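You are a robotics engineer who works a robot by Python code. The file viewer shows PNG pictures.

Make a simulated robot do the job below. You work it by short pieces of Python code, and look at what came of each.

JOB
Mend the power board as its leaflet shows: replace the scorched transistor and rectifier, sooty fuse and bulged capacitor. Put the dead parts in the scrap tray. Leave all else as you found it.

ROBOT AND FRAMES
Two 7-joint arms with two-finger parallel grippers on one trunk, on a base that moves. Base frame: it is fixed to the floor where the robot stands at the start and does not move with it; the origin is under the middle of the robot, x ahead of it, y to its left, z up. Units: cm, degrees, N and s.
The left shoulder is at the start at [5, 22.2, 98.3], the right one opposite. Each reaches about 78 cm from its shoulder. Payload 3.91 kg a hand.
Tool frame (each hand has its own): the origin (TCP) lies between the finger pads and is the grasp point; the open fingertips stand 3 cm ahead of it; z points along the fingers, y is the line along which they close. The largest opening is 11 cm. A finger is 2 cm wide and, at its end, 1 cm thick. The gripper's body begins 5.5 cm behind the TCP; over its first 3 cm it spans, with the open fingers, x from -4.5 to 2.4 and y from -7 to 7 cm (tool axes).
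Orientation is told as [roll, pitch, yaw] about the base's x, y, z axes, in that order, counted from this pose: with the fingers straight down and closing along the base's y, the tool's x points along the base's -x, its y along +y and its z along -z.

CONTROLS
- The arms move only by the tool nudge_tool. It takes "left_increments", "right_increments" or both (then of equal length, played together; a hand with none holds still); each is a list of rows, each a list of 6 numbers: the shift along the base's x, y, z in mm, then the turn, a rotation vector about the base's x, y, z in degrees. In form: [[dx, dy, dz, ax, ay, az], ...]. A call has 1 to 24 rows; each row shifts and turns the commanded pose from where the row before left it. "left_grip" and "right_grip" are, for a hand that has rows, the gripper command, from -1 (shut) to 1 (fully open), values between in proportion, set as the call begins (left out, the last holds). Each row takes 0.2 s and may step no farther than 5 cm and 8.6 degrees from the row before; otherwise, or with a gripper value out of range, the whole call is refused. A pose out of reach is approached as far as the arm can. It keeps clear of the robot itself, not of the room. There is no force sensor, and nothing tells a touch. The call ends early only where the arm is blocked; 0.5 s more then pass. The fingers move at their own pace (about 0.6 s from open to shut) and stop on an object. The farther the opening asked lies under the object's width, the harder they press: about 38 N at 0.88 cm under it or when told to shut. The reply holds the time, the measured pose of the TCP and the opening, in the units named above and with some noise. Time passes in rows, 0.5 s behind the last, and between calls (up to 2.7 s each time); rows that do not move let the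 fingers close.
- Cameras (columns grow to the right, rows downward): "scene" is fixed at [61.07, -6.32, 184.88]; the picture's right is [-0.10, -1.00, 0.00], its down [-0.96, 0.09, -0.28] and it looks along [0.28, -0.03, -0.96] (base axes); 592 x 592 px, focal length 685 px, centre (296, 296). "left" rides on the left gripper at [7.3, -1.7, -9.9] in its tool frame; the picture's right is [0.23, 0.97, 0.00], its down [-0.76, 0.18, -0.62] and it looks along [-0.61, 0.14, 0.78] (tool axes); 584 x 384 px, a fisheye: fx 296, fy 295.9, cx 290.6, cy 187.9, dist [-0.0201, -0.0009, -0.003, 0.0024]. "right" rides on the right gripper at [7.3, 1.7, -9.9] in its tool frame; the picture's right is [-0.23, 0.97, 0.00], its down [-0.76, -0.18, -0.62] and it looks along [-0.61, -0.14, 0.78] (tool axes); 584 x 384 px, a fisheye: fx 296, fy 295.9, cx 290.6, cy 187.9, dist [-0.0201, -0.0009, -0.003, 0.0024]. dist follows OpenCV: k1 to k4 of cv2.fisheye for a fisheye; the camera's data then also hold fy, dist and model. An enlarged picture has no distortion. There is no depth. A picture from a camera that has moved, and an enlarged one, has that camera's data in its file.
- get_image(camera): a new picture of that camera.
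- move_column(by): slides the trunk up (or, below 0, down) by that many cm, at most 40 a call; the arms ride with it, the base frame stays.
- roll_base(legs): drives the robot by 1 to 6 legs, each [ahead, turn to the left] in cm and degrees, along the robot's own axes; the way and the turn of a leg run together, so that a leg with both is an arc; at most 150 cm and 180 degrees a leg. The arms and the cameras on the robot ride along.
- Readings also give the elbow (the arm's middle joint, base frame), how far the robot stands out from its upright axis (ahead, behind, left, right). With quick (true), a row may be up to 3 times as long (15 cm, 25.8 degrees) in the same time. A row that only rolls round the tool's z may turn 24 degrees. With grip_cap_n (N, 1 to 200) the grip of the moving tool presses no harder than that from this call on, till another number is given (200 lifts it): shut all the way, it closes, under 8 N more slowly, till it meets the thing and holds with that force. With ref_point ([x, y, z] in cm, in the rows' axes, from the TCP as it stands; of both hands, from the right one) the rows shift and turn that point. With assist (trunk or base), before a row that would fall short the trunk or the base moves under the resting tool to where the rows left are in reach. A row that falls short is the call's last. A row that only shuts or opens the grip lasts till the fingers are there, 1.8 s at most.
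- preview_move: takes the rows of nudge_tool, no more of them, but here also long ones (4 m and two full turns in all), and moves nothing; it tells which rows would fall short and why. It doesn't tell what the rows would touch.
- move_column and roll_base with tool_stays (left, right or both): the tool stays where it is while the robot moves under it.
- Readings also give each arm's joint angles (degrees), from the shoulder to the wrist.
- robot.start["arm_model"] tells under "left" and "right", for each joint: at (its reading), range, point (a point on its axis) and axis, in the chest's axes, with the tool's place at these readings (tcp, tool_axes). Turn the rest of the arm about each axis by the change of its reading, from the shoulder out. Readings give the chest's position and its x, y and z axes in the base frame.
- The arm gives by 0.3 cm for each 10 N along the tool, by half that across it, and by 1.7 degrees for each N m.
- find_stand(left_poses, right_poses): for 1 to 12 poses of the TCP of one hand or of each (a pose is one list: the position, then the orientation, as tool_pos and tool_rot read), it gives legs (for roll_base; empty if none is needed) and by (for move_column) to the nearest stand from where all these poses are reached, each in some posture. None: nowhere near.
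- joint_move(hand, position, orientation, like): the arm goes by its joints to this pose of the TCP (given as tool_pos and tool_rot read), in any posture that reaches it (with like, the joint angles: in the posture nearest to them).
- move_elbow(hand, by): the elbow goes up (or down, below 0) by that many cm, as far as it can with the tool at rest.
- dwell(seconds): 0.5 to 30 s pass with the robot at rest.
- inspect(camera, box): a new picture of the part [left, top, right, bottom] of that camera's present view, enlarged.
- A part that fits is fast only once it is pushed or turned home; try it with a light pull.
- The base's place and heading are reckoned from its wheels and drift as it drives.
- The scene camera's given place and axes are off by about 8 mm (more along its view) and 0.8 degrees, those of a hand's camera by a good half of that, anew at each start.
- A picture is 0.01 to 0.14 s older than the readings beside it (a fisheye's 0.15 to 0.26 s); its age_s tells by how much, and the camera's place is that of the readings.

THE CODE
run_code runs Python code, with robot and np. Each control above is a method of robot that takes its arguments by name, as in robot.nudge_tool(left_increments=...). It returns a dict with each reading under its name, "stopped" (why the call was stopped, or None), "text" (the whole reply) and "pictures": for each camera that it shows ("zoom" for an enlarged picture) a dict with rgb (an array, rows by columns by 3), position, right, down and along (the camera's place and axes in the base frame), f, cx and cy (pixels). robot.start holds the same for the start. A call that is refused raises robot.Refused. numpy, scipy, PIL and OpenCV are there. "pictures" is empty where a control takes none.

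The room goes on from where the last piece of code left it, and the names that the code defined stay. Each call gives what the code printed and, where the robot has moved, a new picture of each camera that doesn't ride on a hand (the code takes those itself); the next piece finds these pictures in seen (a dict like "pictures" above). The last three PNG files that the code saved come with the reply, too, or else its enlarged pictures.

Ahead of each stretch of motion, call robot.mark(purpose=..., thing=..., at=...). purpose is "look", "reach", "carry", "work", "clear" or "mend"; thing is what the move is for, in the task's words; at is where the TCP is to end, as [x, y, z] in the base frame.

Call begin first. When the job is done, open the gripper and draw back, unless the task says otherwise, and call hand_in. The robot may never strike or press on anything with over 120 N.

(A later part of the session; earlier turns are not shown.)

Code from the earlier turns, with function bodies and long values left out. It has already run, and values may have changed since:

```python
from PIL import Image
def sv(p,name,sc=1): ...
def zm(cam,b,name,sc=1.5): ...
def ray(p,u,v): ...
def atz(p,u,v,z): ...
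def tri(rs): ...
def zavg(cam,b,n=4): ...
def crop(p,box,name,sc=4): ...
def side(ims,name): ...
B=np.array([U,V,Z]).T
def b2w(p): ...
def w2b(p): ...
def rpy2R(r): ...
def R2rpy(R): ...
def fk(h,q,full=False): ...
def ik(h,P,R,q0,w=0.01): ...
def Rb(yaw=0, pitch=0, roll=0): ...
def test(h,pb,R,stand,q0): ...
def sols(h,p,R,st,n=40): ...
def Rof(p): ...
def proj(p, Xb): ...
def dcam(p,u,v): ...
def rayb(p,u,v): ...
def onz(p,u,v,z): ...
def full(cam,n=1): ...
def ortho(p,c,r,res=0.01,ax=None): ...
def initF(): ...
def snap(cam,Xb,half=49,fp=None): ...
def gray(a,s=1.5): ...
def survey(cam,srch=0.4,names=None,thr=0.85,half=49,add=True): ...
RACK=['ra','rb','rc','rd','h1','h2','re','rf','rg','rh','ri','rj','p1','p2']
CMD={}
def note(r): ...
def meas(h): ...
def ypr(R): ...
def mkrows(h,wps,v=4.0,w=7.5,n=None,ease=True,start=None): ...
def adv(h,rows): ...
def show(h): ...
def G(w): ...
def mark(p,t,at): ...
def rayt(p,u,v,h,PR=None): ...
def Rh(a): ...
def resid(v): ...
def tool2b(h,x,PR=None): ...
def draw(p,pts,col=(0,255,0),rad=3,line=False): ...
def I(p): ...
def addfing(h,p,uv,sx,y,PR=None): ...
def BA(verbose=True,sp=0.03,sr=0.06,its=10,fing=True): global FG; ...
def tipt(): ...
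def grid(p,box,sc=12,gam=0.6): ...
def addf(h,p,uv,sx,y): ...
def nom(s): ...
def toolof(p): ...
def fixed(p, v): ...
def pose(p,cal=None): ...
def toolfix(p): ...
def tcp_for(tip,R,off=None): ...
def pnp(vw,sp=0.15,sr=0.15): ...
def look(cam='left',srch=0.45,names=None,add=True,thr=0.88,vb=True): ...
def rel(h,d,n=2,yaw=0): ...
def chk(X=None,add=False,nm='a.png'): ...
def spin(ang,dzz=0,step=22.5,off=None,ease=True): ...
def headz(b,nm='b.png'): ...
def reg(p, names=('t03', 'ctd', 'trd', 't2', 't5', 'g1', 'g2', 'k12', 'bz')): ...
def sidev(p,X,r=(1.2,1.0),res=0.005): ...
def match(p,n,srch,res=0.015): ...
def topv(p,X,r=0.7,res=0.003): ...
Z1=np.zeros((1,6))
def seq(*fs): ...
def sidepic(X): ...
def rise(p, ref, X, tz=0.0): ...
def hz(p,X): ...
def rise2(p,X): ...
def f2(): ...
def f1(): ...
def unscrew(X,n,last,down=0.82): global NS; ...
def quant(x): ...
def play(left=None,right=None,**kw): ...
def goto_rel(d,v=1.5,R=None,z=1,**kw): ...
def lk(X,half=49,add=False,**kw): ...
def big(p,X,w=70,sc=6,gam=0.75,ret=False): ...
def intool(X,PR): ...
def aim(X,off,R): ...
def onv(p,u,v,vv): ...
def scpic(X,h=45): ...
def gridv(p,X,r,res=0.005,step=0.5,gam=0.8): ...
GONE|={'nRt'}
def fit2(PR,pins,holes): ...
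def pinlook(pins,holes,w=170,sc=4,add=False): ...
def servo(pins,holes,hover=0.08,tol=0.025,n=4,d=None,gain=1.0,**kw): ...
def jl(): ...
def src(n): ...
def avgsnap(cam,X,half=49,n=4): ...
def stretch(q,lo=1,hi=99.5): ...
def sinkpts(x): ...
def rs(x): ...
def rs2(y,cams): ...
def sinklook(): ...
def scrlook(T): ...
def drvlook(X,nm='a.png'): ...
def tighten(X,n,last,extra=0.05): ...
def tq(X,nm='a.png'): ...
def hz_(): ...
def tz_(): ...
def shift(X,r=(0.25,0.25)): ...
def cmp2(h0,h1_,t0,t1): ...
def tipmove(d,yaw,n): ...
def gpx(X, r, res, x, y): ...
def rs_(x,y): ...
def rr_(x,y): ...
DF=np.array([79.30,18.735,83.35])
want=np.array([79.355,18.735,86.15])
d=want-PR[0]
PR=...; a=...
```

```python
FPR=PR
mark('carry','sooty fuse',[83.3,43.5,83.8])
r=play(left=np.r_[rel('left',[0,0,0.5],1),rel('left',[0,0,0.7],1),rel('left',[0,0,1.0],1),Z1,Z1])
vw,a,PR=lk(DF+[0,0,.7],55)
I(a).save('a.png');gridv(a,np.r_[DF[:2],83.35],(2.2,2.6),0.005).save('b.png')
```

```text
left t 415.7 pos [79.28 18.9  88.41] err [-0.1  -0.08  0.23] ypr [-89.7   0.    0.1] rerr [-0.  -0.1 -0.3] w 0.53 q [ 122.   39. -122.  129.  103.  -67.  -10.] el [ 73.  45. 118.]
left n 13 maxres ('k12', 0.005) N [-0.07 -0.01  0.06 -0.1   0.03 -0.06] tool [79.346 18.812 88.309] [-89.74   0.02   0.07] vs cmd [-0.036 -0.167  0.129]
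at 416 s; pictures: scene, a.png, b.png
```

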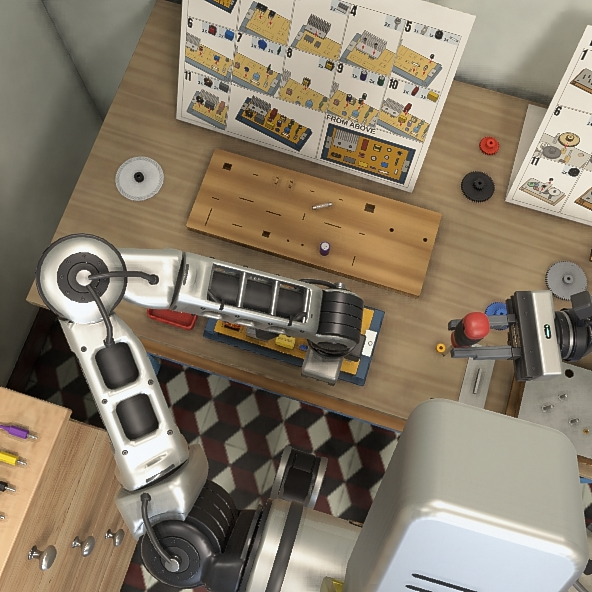

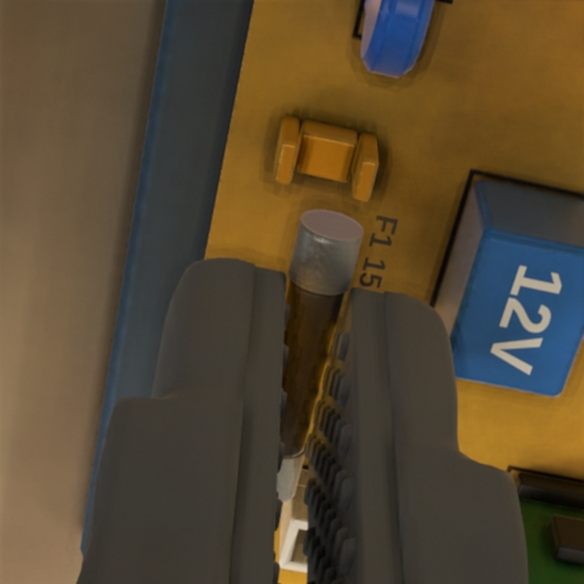

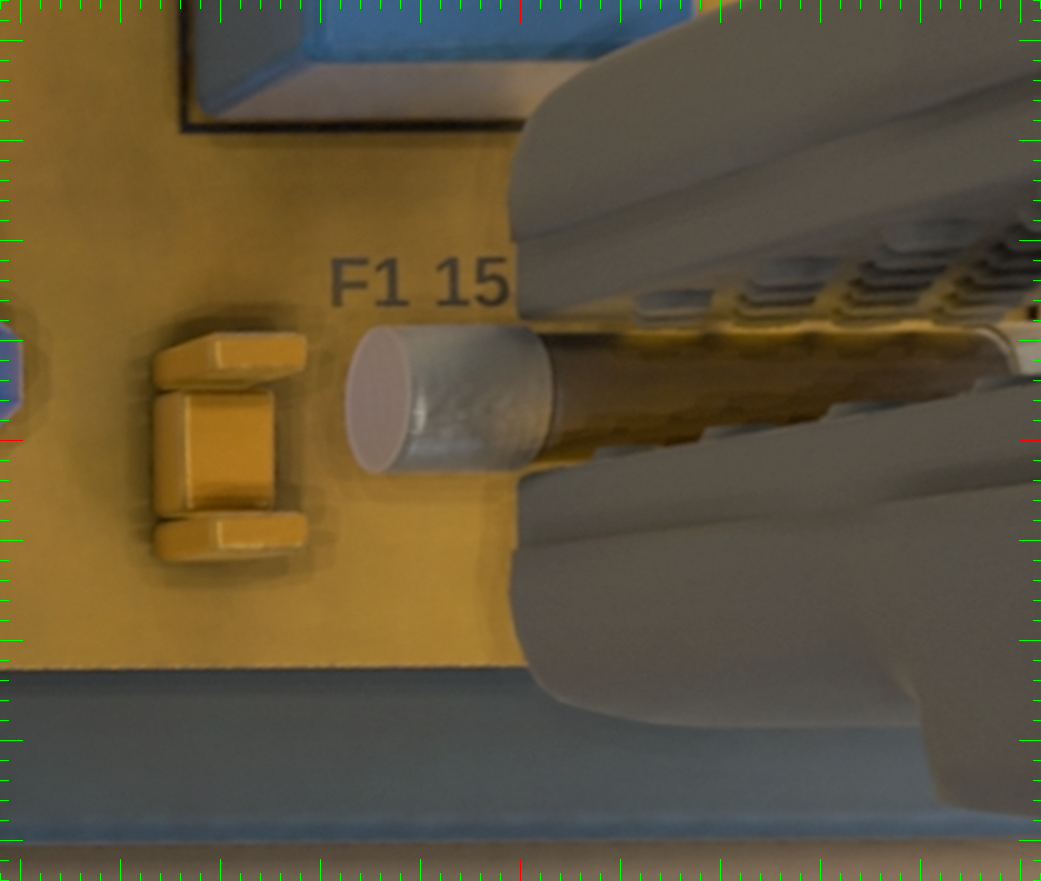

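```python
Fgrip=a;FgripPR=PR
P0=CMD['left'][0];R=CMD['left'][1]
rows=mkrows('left',[(P0+[0.2,2,2.2],None),([81.5,31,91.3],None),([83.1,41.5,90.0],None),([83.4,43.6,87.8],None),([83.4,43.7,86.3],None)],v=3.8)
pv=robot.preview_move(left_increments=rows.tolist());print(len(rows),pv['text'][:300])
r=play(left=np.r_[rows,Z1,Z1])
vw,a,PR=lk(np.array([83,43.5,80.6]),110)
gridv(a,np.array([83,43.5,80.8]),(6,4.6),0.012).save('b.png')
```

```text
9 every row is in reach
left t 418.0 pos [83.36 43.68 86.45] err [-0.04 -0.02  0.15] ypr [-89.8   0.1   0.1] rerr [ 0.1 -0.1 -0.4] w 0.53 q [ 118.   81. -122.  113.   92.  -84.  -60.] el [ 58.  56. 109.]
left n 4 maxres ('rd', 0.003) N [-0.07  0.03 -0.02  0.01 -0.07 -0.03] tool [83.473 43.73  86.324] [-89.77   0.02   0.07] vs cmd [0.073 0.025 0.024]
at 418 s; pictures: scene, b.png
```

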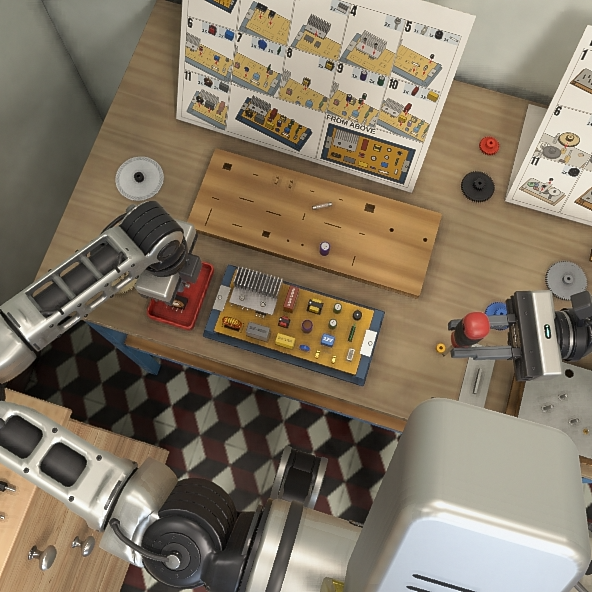

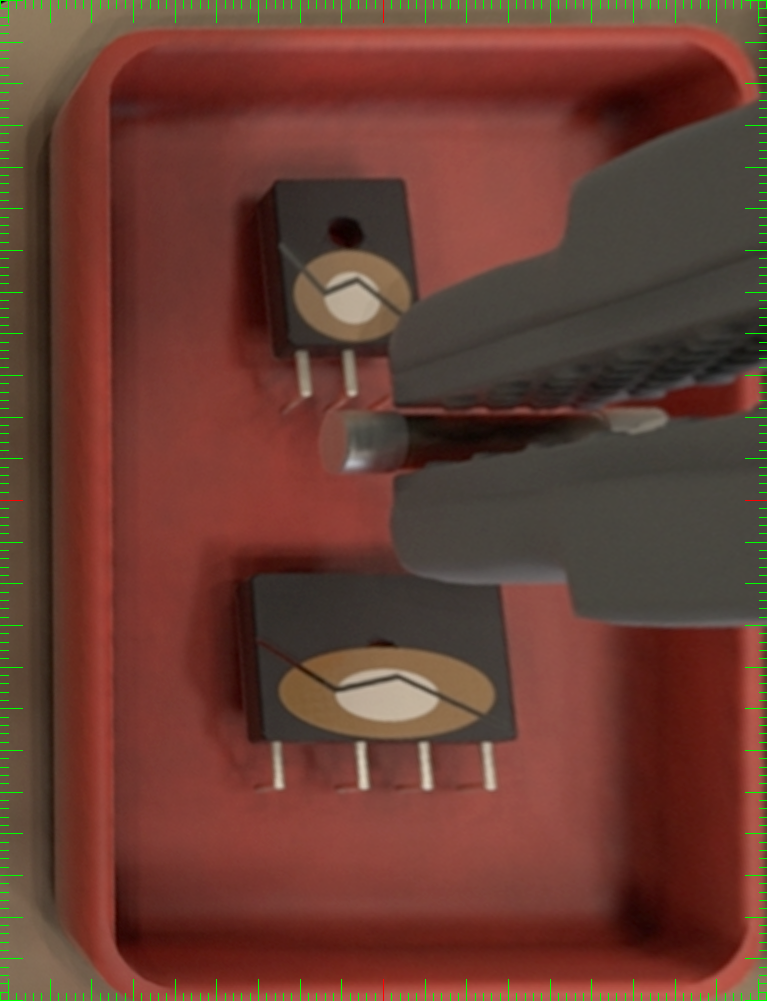

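```python
NFs=reg(avgsnap('scene',np.array([101,27,82]),49,3),RACK);print(NFs['nobs'])
gridv(NFs,np.array([103.1,26.6,82.04]),(2.4,2.4),0.006).save('c.png')
d=np.array([82.78,43.55,84.2])-PR[0]
r=play(left=np.r_[mkrows('left',[(CMD['left'][0]+d*[1,1,.5],None),(CMD['left'][0]+d,None)],v=1.2),Z1],quiet=True)
mark('clear','sooty fuse',[84,43,88])
P0=CMD['left'][0]
r=play(left=np.r_[Z1,Z1,rel('left',[0,0,1.2],1),rel('left',[0.3,0,2.0],1),Z1],lg=G(1.1))
vw,a,PR=lk(np.array([83,43.5,80.6]),110)
gridv(a,np.array([83,43.5,80.8]),(6,4.6),0.012).save('b.png')
```

```text
4
left t 420.6 pos [83.01 43.47 87.2 ] err [ 0.01 -0.06 -0.18] ypr [-89.7   0.    0.1] rerr [-0.  -0.1 -0.3] w 1.12 q [ 117.   82. -120.  114.   92.  -86.  -59.] el [ 57.  56. 108.]
left n 4 maxres ('ra', 0.003) N [-0.03  0.11 -0.01 -0.01  0.02 -0.04] tool [83.095 43.418 87.369] [-89.74  -0.07   0.14] vs cmd [ 0.087 -0.109 -0.011]
at 421 s; pictures: scene, c.png, b.png
```

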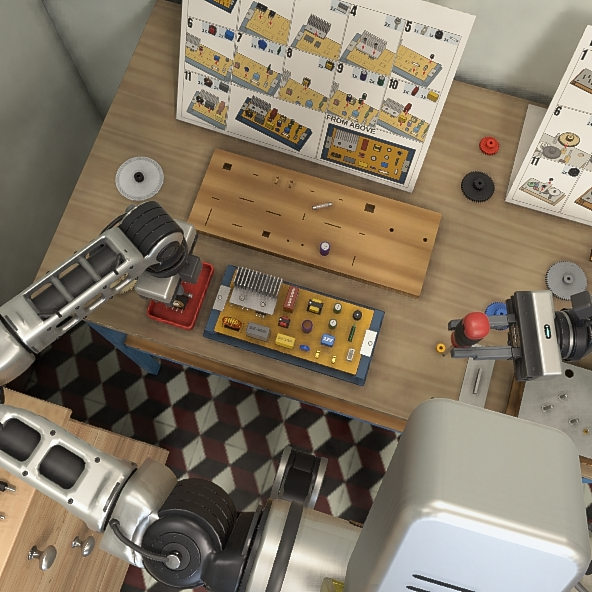

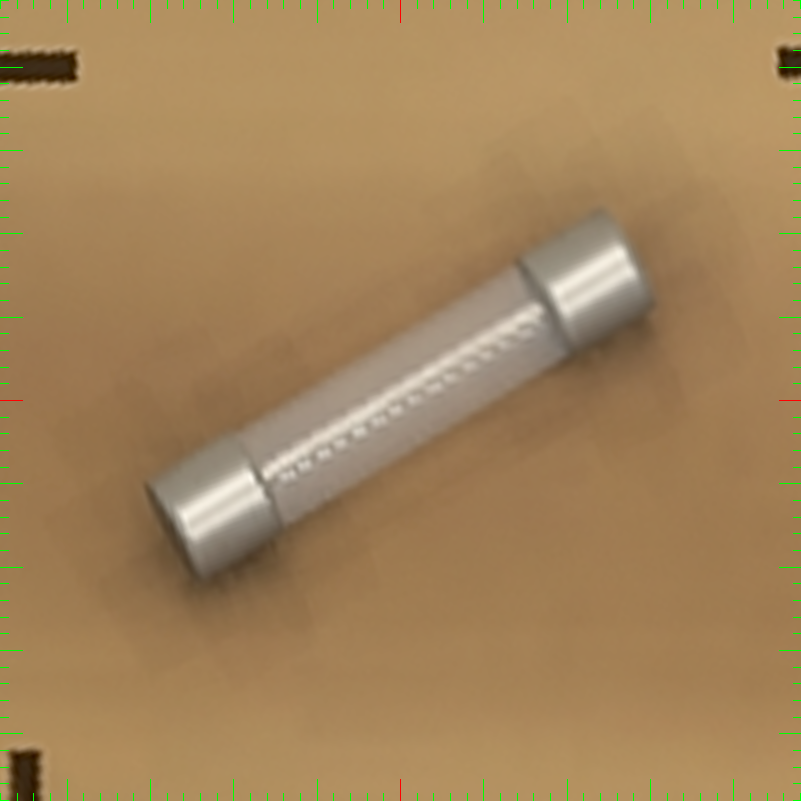

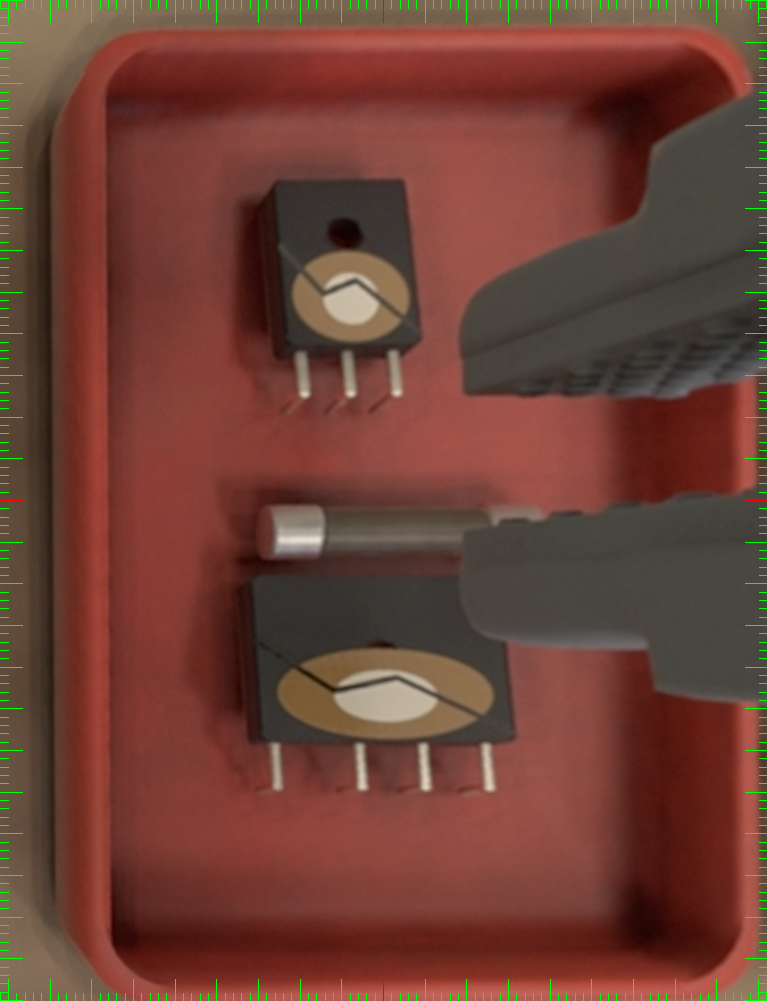

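```python
fs=full('scene');fr=full('right')
BL,e=tri([rayb(fs,177,120),rayb(fr,1003/2,187/2)]);print(BL,e)
BR=onz(fs,414,191,BL[2]);print(BR)
def pl(p,a,b):
    o,d1=rayb(p,*a);_,d2=rayb(p,*b);return np.cross(d1,d2)
ed=np.cross(pl(fs,(177,120),(181,5)),pl(fr,(1003/2,187/2),(1115/2,10/2)));ed/=np.linalg.norm(ed);ed*=np.sign(ed[2]);print(ed)
nL=np.cross(BR-BL,ed);nL/=np.linalg.norm(nL);nL*=-np.sign(nL[0]);print(nL)
NF=np.array([103.14,26.59,82.04]);R=Rb(-59)
for pt in ([-4.5,7,-5.5],[-4.5,7,-8.5],[2.4,7,-5.5],[-5,6,-12],[9,0,-10]):
    X=NF+[0,0,2.9]+B.T@R@np.array(pt,float);print(pt,X.round(1),round(float((X-BL)@nL),1))
```

```text
[111.388  55.012  80.433] [0.08409615206638703, 0.08409615206636625]
[111.098  12.983  80.433]
[0.536 0.025 0.844]
[-0.844  0.006  0.536]
[-4.5, 7, -5.5] [111.5  26.3  90.4] 5.1
[-4.5, 7, -8.5] [111.5  26.3  93.4] 6.7
[2.4, 7, -5.5] [107.9  32.3  90.4] 8.2
[-5, 6, -12] [110.9  25.4  96.9] 9.1
[9, 0, -10] [98.5 34.3 94.9] 18.5
at 421 s; pictures: none, as the robot has not moved
```

```python
R=Rb(-59);OFF=np.array([-0.08,-0.13,0.15])
fuT=np.array([0,-0.055,2.87])
tg=aim(NF+[0,0,1.0],fuT,R)
mark('reach','new fuse',tg+[0,0,-1])
rows=mkrows('left',[([87,42,90.2],Rb(-84)),([97,33,90.0],Rb(-66)),(tg+[-.5,.5,1.8],R),(tg,R)],v=3.8)
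pv=robot.preview_move(left_increments=rows.tolist());print(len(rows),pv['text'][:300])
r=play(left=np.r_[rows,Z1,Z1],lg=G(1.3))
vw,a,PR=lk(NF,49)
e1=np.array([np.sin(np.radians(31)),-np.cos(np.radians(31)),0]);e2=np.array([-np.cos(np.radians(31)),-np.sin(np.radians(31)),0])
def fview(a,X):
    o=ortho(a,X,(1.4,2.4),0.005,(e1,e2)).copy();o=(255*(o/255.)**.8).astype(np.uint8);h,w=o.shape[0]//2,o.shape[1]//2
    for s in (slice(0,25),slice(-25,None)): o[s,w]=(0,255,0);o[h,s]=(0,255,0)
    return I(o)
fview(a,NF).save('b.png');I(a).save('a.png')
```

```text
9 every row is in reach
left t 422.8 pos [103.21  26.59  86.  ] err [-0.06 -0.16  0.24] ypr [-58.9   0.2   0. ] rerr [0.1 0.1 0.1] w 1.32 q [ 102.   28. -115.   66.  108.  -78.  -27.] el [ 78.  40. 111.]
left n 8 maxres ('re', 0.004) N [ 0.01  0.01  0.13  0.1  -0.01 -0.03] tool [103.229  26.623  85.92 ] [-58.9    0.26  -0.07] vs cmd [-0.035 -0.125  0.16 ]
at 423 s; pictures: scene, b.png, a.png
```

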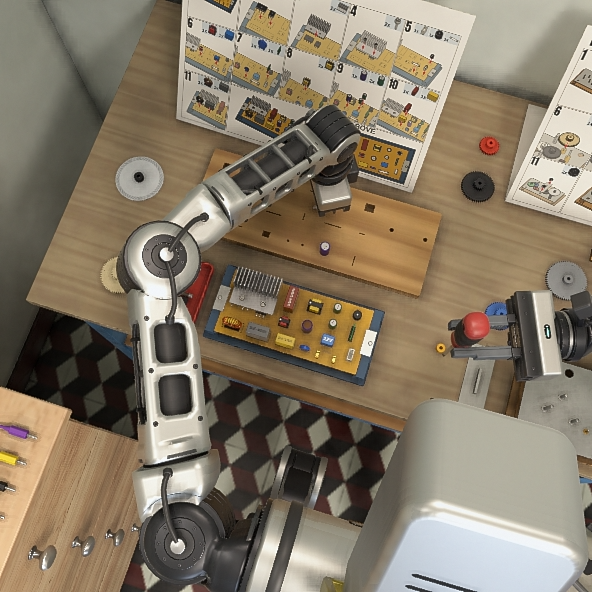

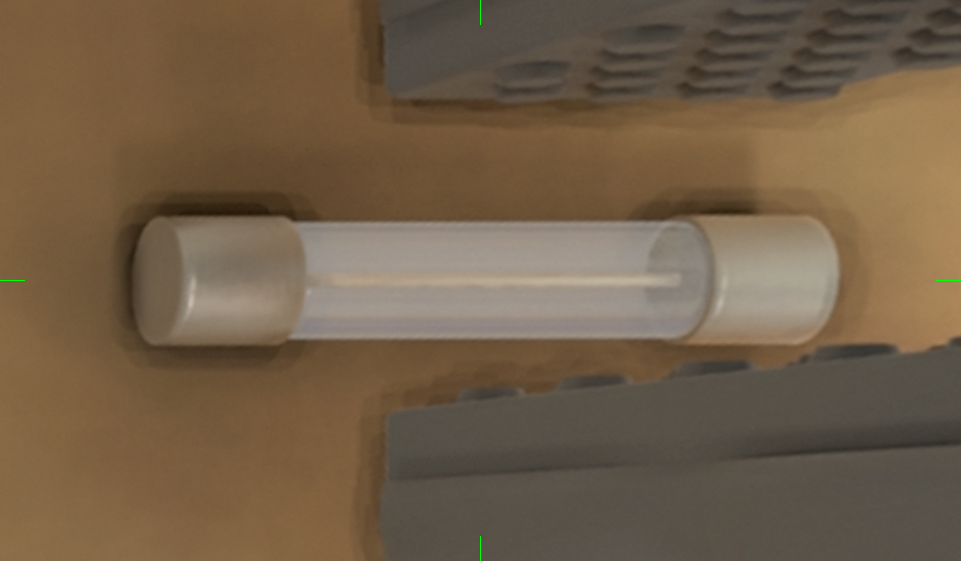

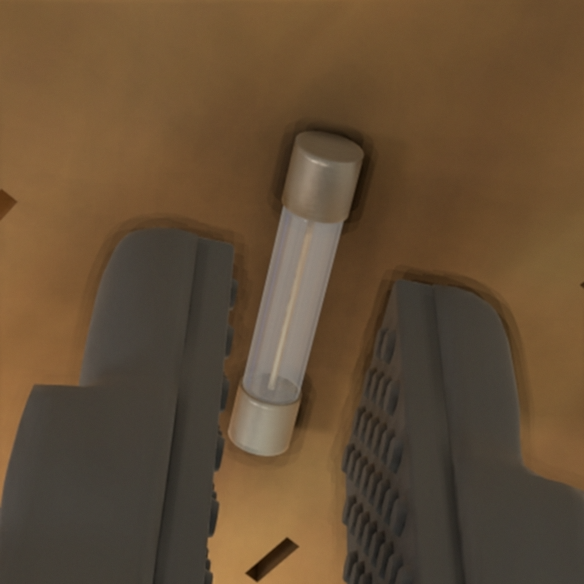

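```python
fuT=np.array([-0.03,-0.055,2.90])
want=NF-B.T@PR[1]@fuT;d=want-PR[0];print(want,d)
r=play(left=np.r_[rel('left',d*[1,1,.6],1),rel('left',d*[0,0,.4],1),Z1,Z1],quiet=True)
vw,a,PR=lk(NF,49);print(intool(NF,PR))
x=intool(NF,PR)
if abs(x[0]+0.03)<0.05 and abs(x[1]+0.055)<0.1 and 2.84<x[2]<2.93:
    r=play(left=np.r_[Z1,Z1],lg=G(0.1),grip_cap_n=22)
    vw,a,PR=lk(NF,49);print(intool(NF,PR))
fview(a,NF).save('b.png')
```

```text
[103.181  26.635  84.94 ] [-0.048  0.012 -0.98 ]
left n 7 maxres ('re', 0.002) N [ 0.03 -0.    0.09 -0.03 -0.03 -0.05] tool [103.194  26.761  84.903] [-58.97   0.17   0.1 ] vs cmd [-0.022  0.001  0.123]
[-0.127 -0.139  2.862]
at 424 s; pictures: scene, b.png
```

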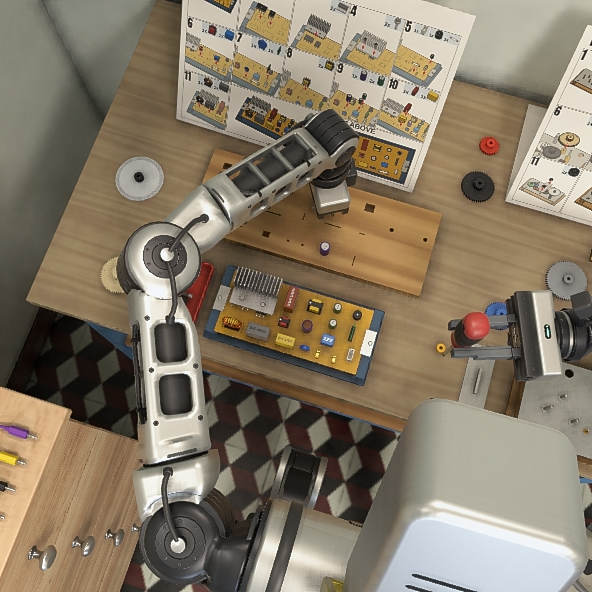

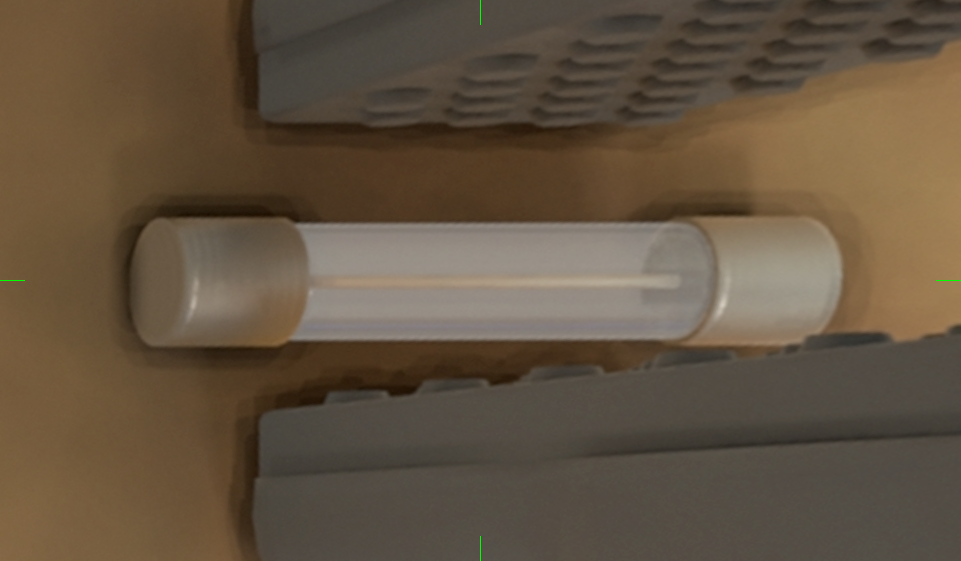

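```python
d=want-PR[0]
r=play(left=np.r_[rel('left',d*[1,.85,.5],1),Z1,Z1],quiet=True)
vw,a,PR=lk(NF,49);x=intool(NF,PR);print(x)
if abs(x[0]+0.03)<0.055 and abs(x[1]+0.055)<0.12 and 2.83<x[2]<2.94:
    r=play(left=np.r_[Z1,Z1],lg=G(0.1),grip_cap_n=22)
    vw,a,PR=lk(NF,49);print(intool(NF,PR))
fview(a,NF).save('b.png')
```

```text
left n 7 maxres ('rf', 0.005) N [ 0.1  -0.    0.03 -0.07  0.01  0.01] tool [103.224  26.662  84.92 ] [-58.95   0.15   0.09] vs cmd [0.019 0.004 0.12 ]
[-0.026 -0.114  2.88 ]
left t 425.6 pos [103.19  26.6   85.03] err [-0.02 -0.05  0.23] ypr [-59.    0.2   0. ] rerr [0.1 0.1 0. ] w 0.52 q [ 100.   28. -115.   65.  107.  -76.  -27.] el [ 78.  40. 110.]
left n 6 maxres ('ri', 0.004) N [ 0.09 -0.    0.03 -0.05  0.01  0.01] tool [103.226  26.658  84.895] [-58.96   0.17   0.07] vs cmd [ 0.022 -0.     0.095]
[-0.022 -0.112  2.855]
at 426 s; pictures: scene, b.png
```

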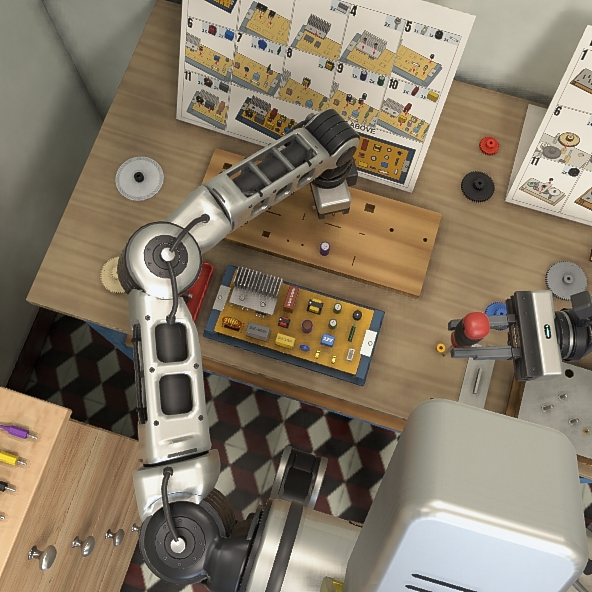

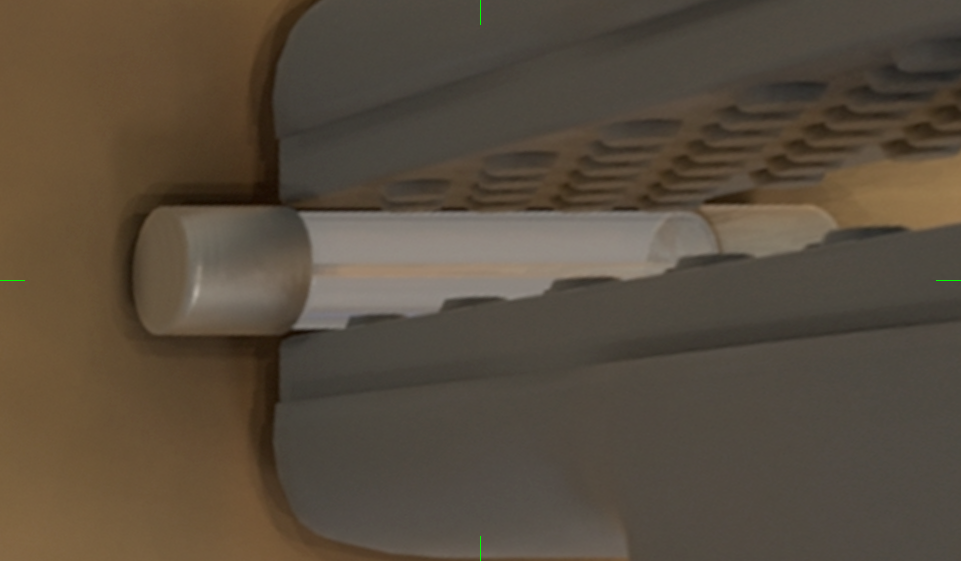

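```python
fuT=np.array([-0.035,-0.063,2.855]);NFg=a;NFgPR=PR
FC=np.array([79.285,18.735,83.35])
R=Rb(-89.45);OFF=np.array([-0.1,-0.14,0.15])
tg=aim(FC+[0,0,0.75],fuT,R);print(tg)
mark('carry','new fuse',tg+[0,0,-.7])
P0=CMD['left'][0]
rows=mkrows('left',[(P0+[0,0,1.5],None),(P0+[-2,-0.6,4.8],Rb(-62)),([90,22,91],Rb(-76)),([81,19.3,90.6],R),(tg+[0.05,0,1.6],R),(tg,R)],v=3.4)
pv=robot.preview_move(left_increments=rows.tolist());print(len(rows),pv['text'][:300])
r=play(left=np.r_[rows,Z1,Z1])
def fuselook():
    vw,a,PR=lk(FC,49);X=tool2b('left',fuT,PR);print('to go',FC-X)
    side([gridv(a,X,(1.4,2.4),0.008),gridv(a,FC,(1.4,2.4),0.008)],'b.png');I(a).save('a.png');return a,PR,FC-X
a,PR,d=fuselook()
```

```text
[79.448 18.911 86.805]
11 every row is in reach
left t 428.3 pos [79.17 18.72 87.1 ] err [-0.28 -0.19  0.29] ypr [-89.4  -0.1   0. ] rerr [-0.1  0.   0. ] w 0.52 q [ 113.   41. -116.  129.   97.  -71.   -7.] el [ 74.  46. 115.]
left n 11 maxres ('g1', 0.004) N [ 0.15  0.06  0.02 -0.06  0.01 -0.07] tool [79.287 18.716 86.952] [-89.29  -0.12  -0.05] vs cmd [-0.157 -0.192  0.142]
to go [ 0.063  0.061 -0.747]
at 428 s; pictures: scene, b.png, a.png
```

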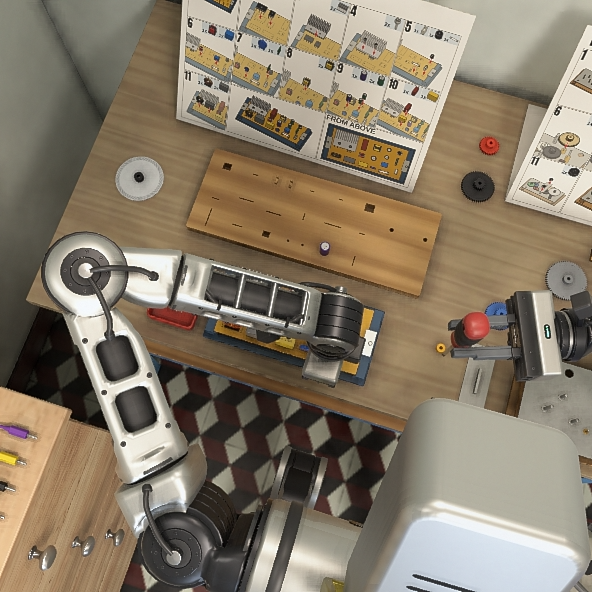

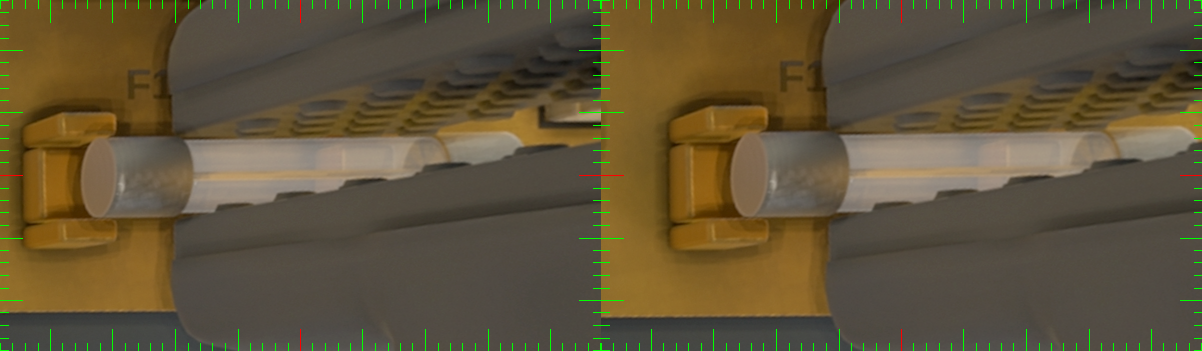

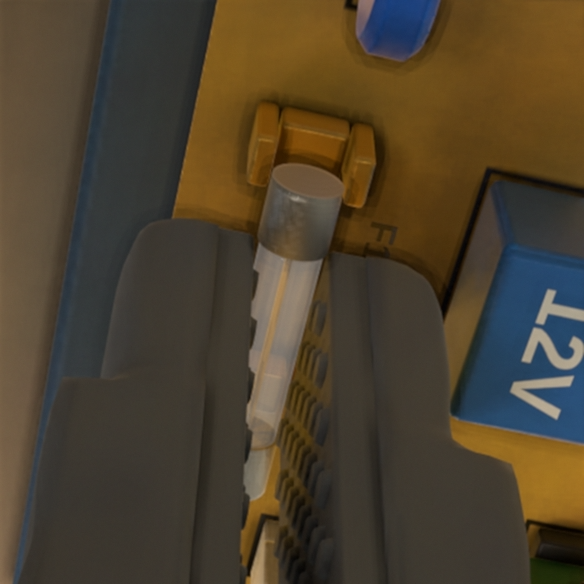

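```python
r=play(left=np.r_[rel('left',[0.05,0.05,-0.25],1,yaw=-0.25),rel('left',[0,0,-0.22],1),Z1,Z1],quiet=True)
a,PR,d=fuselook()
```

```text
left n 11 maxres ('g1', 0.004) N [ 0.07  0.08  0.02 -0.02  0.07  0.  ] tool [79.369 18.749 86.497] [-89.85  -0.11  -0.1 ] vs cmd [-0.128 -0.213  0.157]
to go [-0.016  0.026 -0.292]
at 429 s; pictures: scene, b.png, a.png
```

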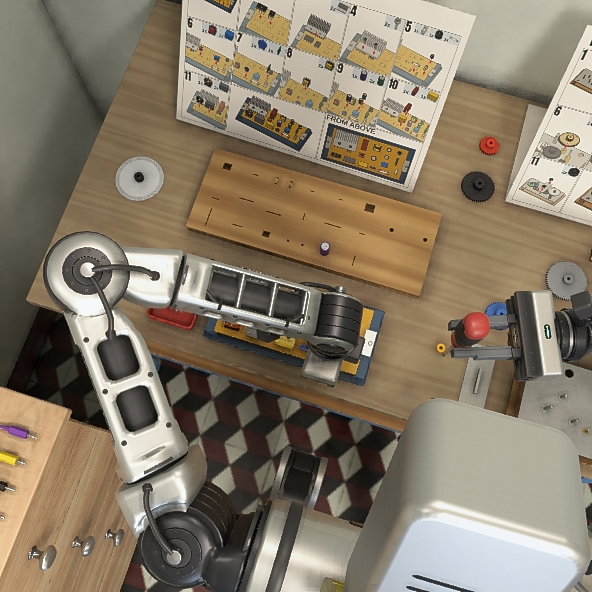

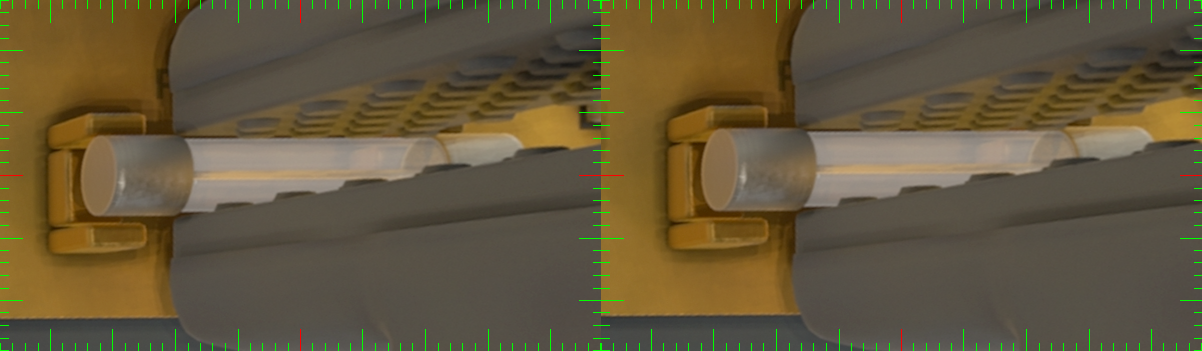

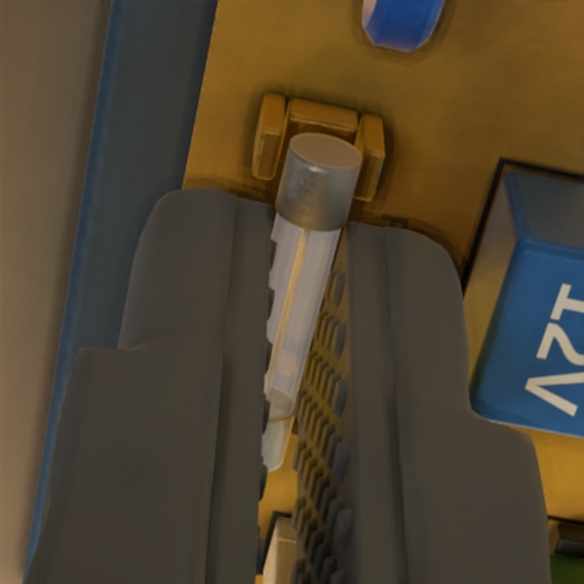

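```python
mark('work','new fuse',[79.35,18.77,86.2])
r=play(left=np.r_[rel('left',[0,0.01,-0.5],1),Z1,Z1],quiet=True)
a,PR,d=fuselook()
gridv(a,DF,(2.2,2.6),0.005).save('c.png')
```

```text
left n 11 maxres ('g1', 0.003) N [ 0.13 -0.05 -0.05 -0.01  0.07  0.01] tool [79.382 18.773 86.188] [-89.86  -0.16  -0.25] vs cmd [-0.111 -0.199  0.348]
to go [-0.022  0.005  0.017]
at 430 s; pictures: scene, b.png, a.png, c.png
```

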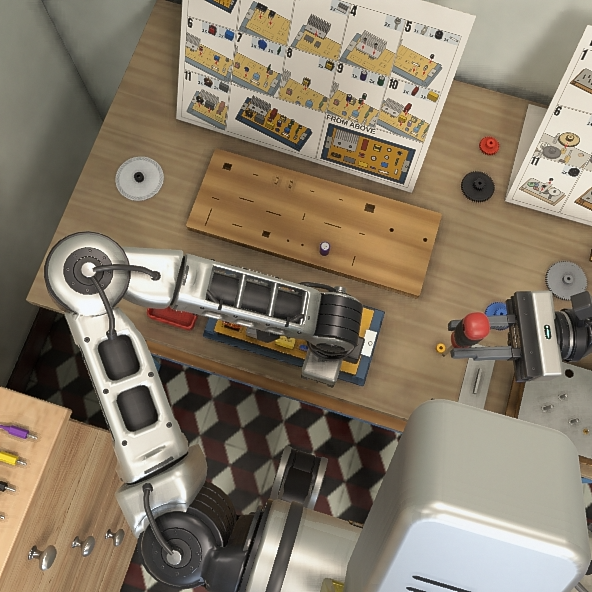

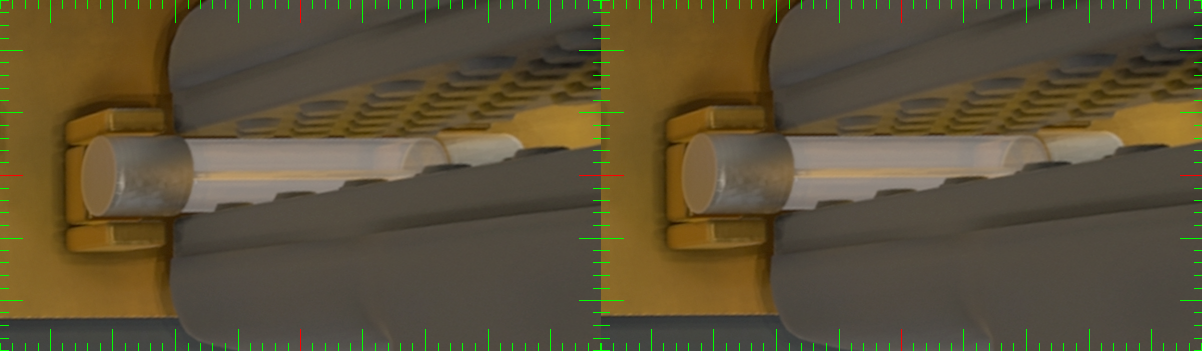

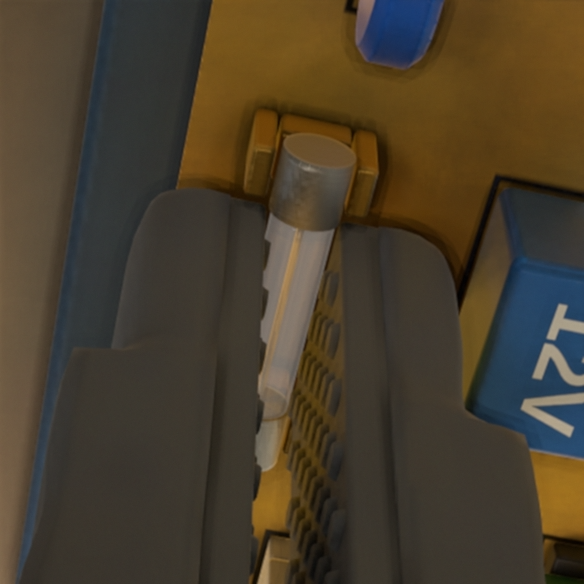

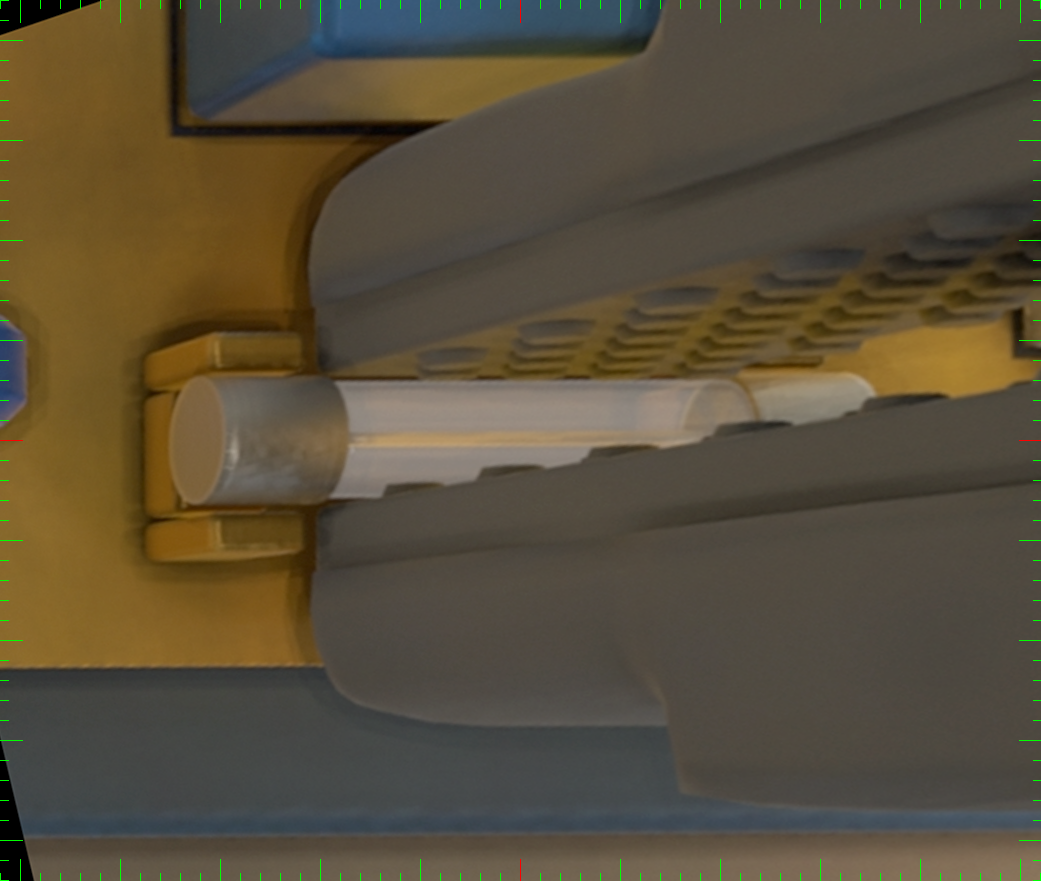

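```python
mark('clear','new fuse',[79.4,18.8,88.5])
play(left=rel('left',[0,0,0.14],1),quiet=True)
r=play(left=np.r_[Z1,Z1,rel('left',[0,0,0.6],1),rel('left',[0,0,1.0],1),rel('left',[0.1,0.1,1.0],1),Z1],lg=G(0.98),quiet=True)
vw,a,PR=lk(FC+[1,1.5,0],60);gridv(a,DF,(1.4,2.6),0.005).save('c.png')
for k in ('p1','p2','h1','h2'): GONE.discard(k)
DC=np.array([82.77,22.76,85.06])
mark('reach','bulged capacitor',[82.83,22.76,86.8])
OFF=np.array([-0.11,-0.19,0.14]);R=Rb(-89.58)
tg=DC+[0.06,0,3.5]-OFF
rows=mkrows('left',[([81,20.6,89.3],R),(tg+[-.2,-.2,0.4],R),(tg,R)],v=2.2)
r=play(left=np.r_[rows,Z1,Z1],lg=G(2.3))
vw,a,PR=lk(DC+[0,0,-1],49)
side([gridv(a,DC,1.6,0.005),gridv(a,np.r_[DC[:2],82.555],1.6,0.005)],'b.png');I(a).save('a.png')
```

```text
left n 13 maxres ('k12', 0.006) N [ 0.   -0.03  0.14 -0.01 -0.1   0.01] tool [79.536 18.952 88.574] [-89.9   -0.31  -0.11] vs cmd [-0.057 -0.116 -0.006]
left t 433.4 pos [82.83 22.98 88.5 ] err [-0.11  0.03  0.08] ypr [-89.9  -0.3  -0.1] rerr [-0.3  0.1 -0.3] w 2.33 q [ 114.   49. -115.  123.  100.  -76.  -21.] el [ 71.  49. 114.]
left n 16 maxres ('h1', 0.011) N [ 0.21 -0.01  0.06 -0.02  0.    0.02] tool [82.922 23.008 88.447] [-89.9   -0.33  -0.14] vs cmd [-0.019  0.053  0.027]
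at 433 s; pictures: scene, c.png, b.png, a.png
```

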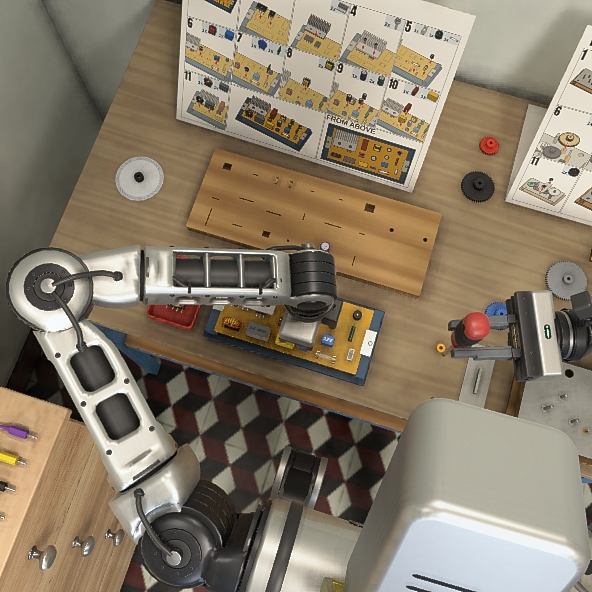

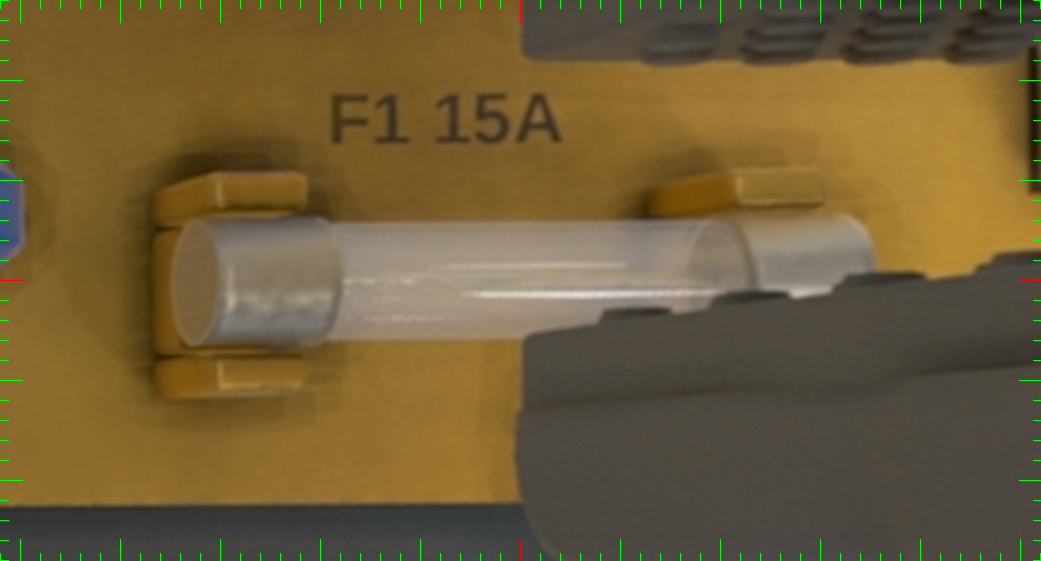

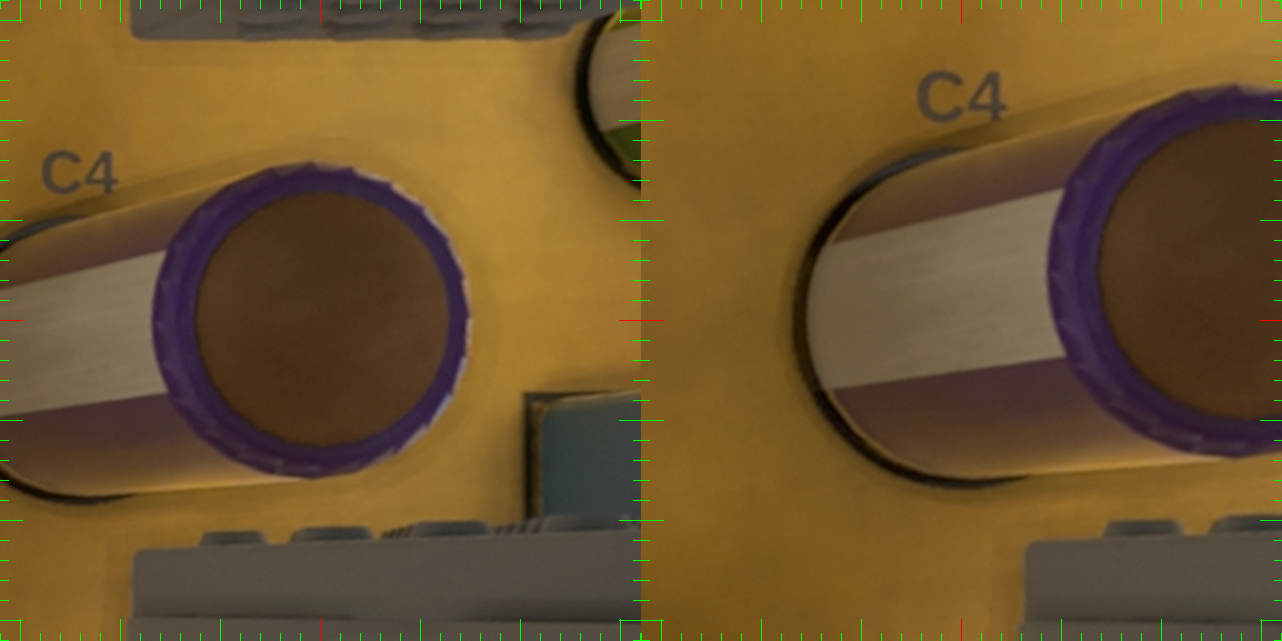

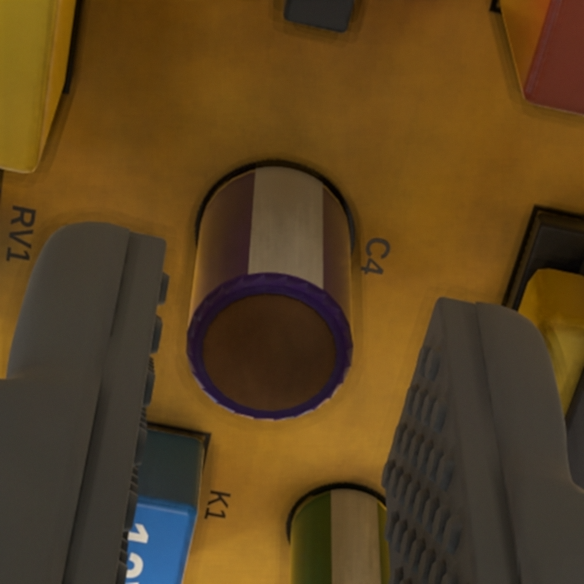

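```python
DC=np.array([82.775,22.765,85.055])
want=np.array([82.835,22.765,86.8]);d=want-PR[0]+[0.03,0.08,-0.05]
rows=np.r_[rel('left',d*[1,1,.5],1),rel('left',d*[0,0,.5],1)];rows[0,3:]=b2w([0.2,-0.1,0.15])
r=play(left=np.r_[rows,Z1,Z1],quiet=True)
vw,a,PR=lk(DC+[0,0,-1],49);print(want-PR[0])
if abs(want-PR[0])[0]<0.12 and abs(want-PR[0])[1]<0.3:
    r=play(left=np.r_[Z1,Z1],lg=-1,grip_cap_n=25)
    vw,a,PR=lk(DC+[0,0,-1],49);DCg=a;DCgPR=PR
    mark('carry','bulged capacitor',[85.5,41.5,85])
    r=play(left=np.r_[rel('left',[0,0,0.5],1),rel('left',[0,0,1.0],1),rel('left',[0,0,1.7],1),Z1,Z1])
    vw,a,PR=lk(DC+[0,0,-1.0],60)
    b=reg(avgsnap('right',np.array([83.5,24,85]),49,3));I(b).resize((1000,1000),Image.LANCZOS).save('c.png')
gridv(a,np.r_[DC[:2],82.555],1.3,0.004).save('b.png');I(a).save('a.png')
```

```text
left n 14 maxres ('trd', 0.004) N [ 0.01  0.2   0.03  0.    0.   -0.02] tool [82.861 22.708 86.765] [-89.58   0.08   0.04] vs cmd [-0.02  -0.081  0.045]
[-0.026  0.057  0.035]
left t 435.4 pos [82.91 22.84 86.87] err [0.03 0.05 0.15] ypr [-89.7   0.1   0.1] rerr [-0.1  0.1 -0.3] w 1.47 q [ 113.   48. -118.  124.   98.  -73.  -19.] el [ 72.  48. 114.]
left n 13 maxres ('t2', 0.004) N [ 0.02  0.21  0.01 -0.02  0.01  0.  ] tool [82.837 22.712 86.756] [-89.6    0.06   0.08] vs cmd [-0.043 -0.077  0.036]
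left t 436.5 pos [82.7  22.69 90.26] err [-0.18 -0.1   0.34] ypr [-89.7   0.1  -0. ] rerr [-0.1  0.2 -0.3] w 1.47 q [ 116.   48. -114.  123.  102.  -78.  -20.] el [ 71.  48. 115.]
left n 14 maxres ('rf', 0.003) N [-0.06  0.01  0.11 -0.11  0.08 -0.06] tool [82.768 22.724 90.027] [-89.6    0.07   0.07] vs cmd [-0.113 -0.065  0.107]
at 437 s; pictures: scene, c.png, b.png, a.png
```

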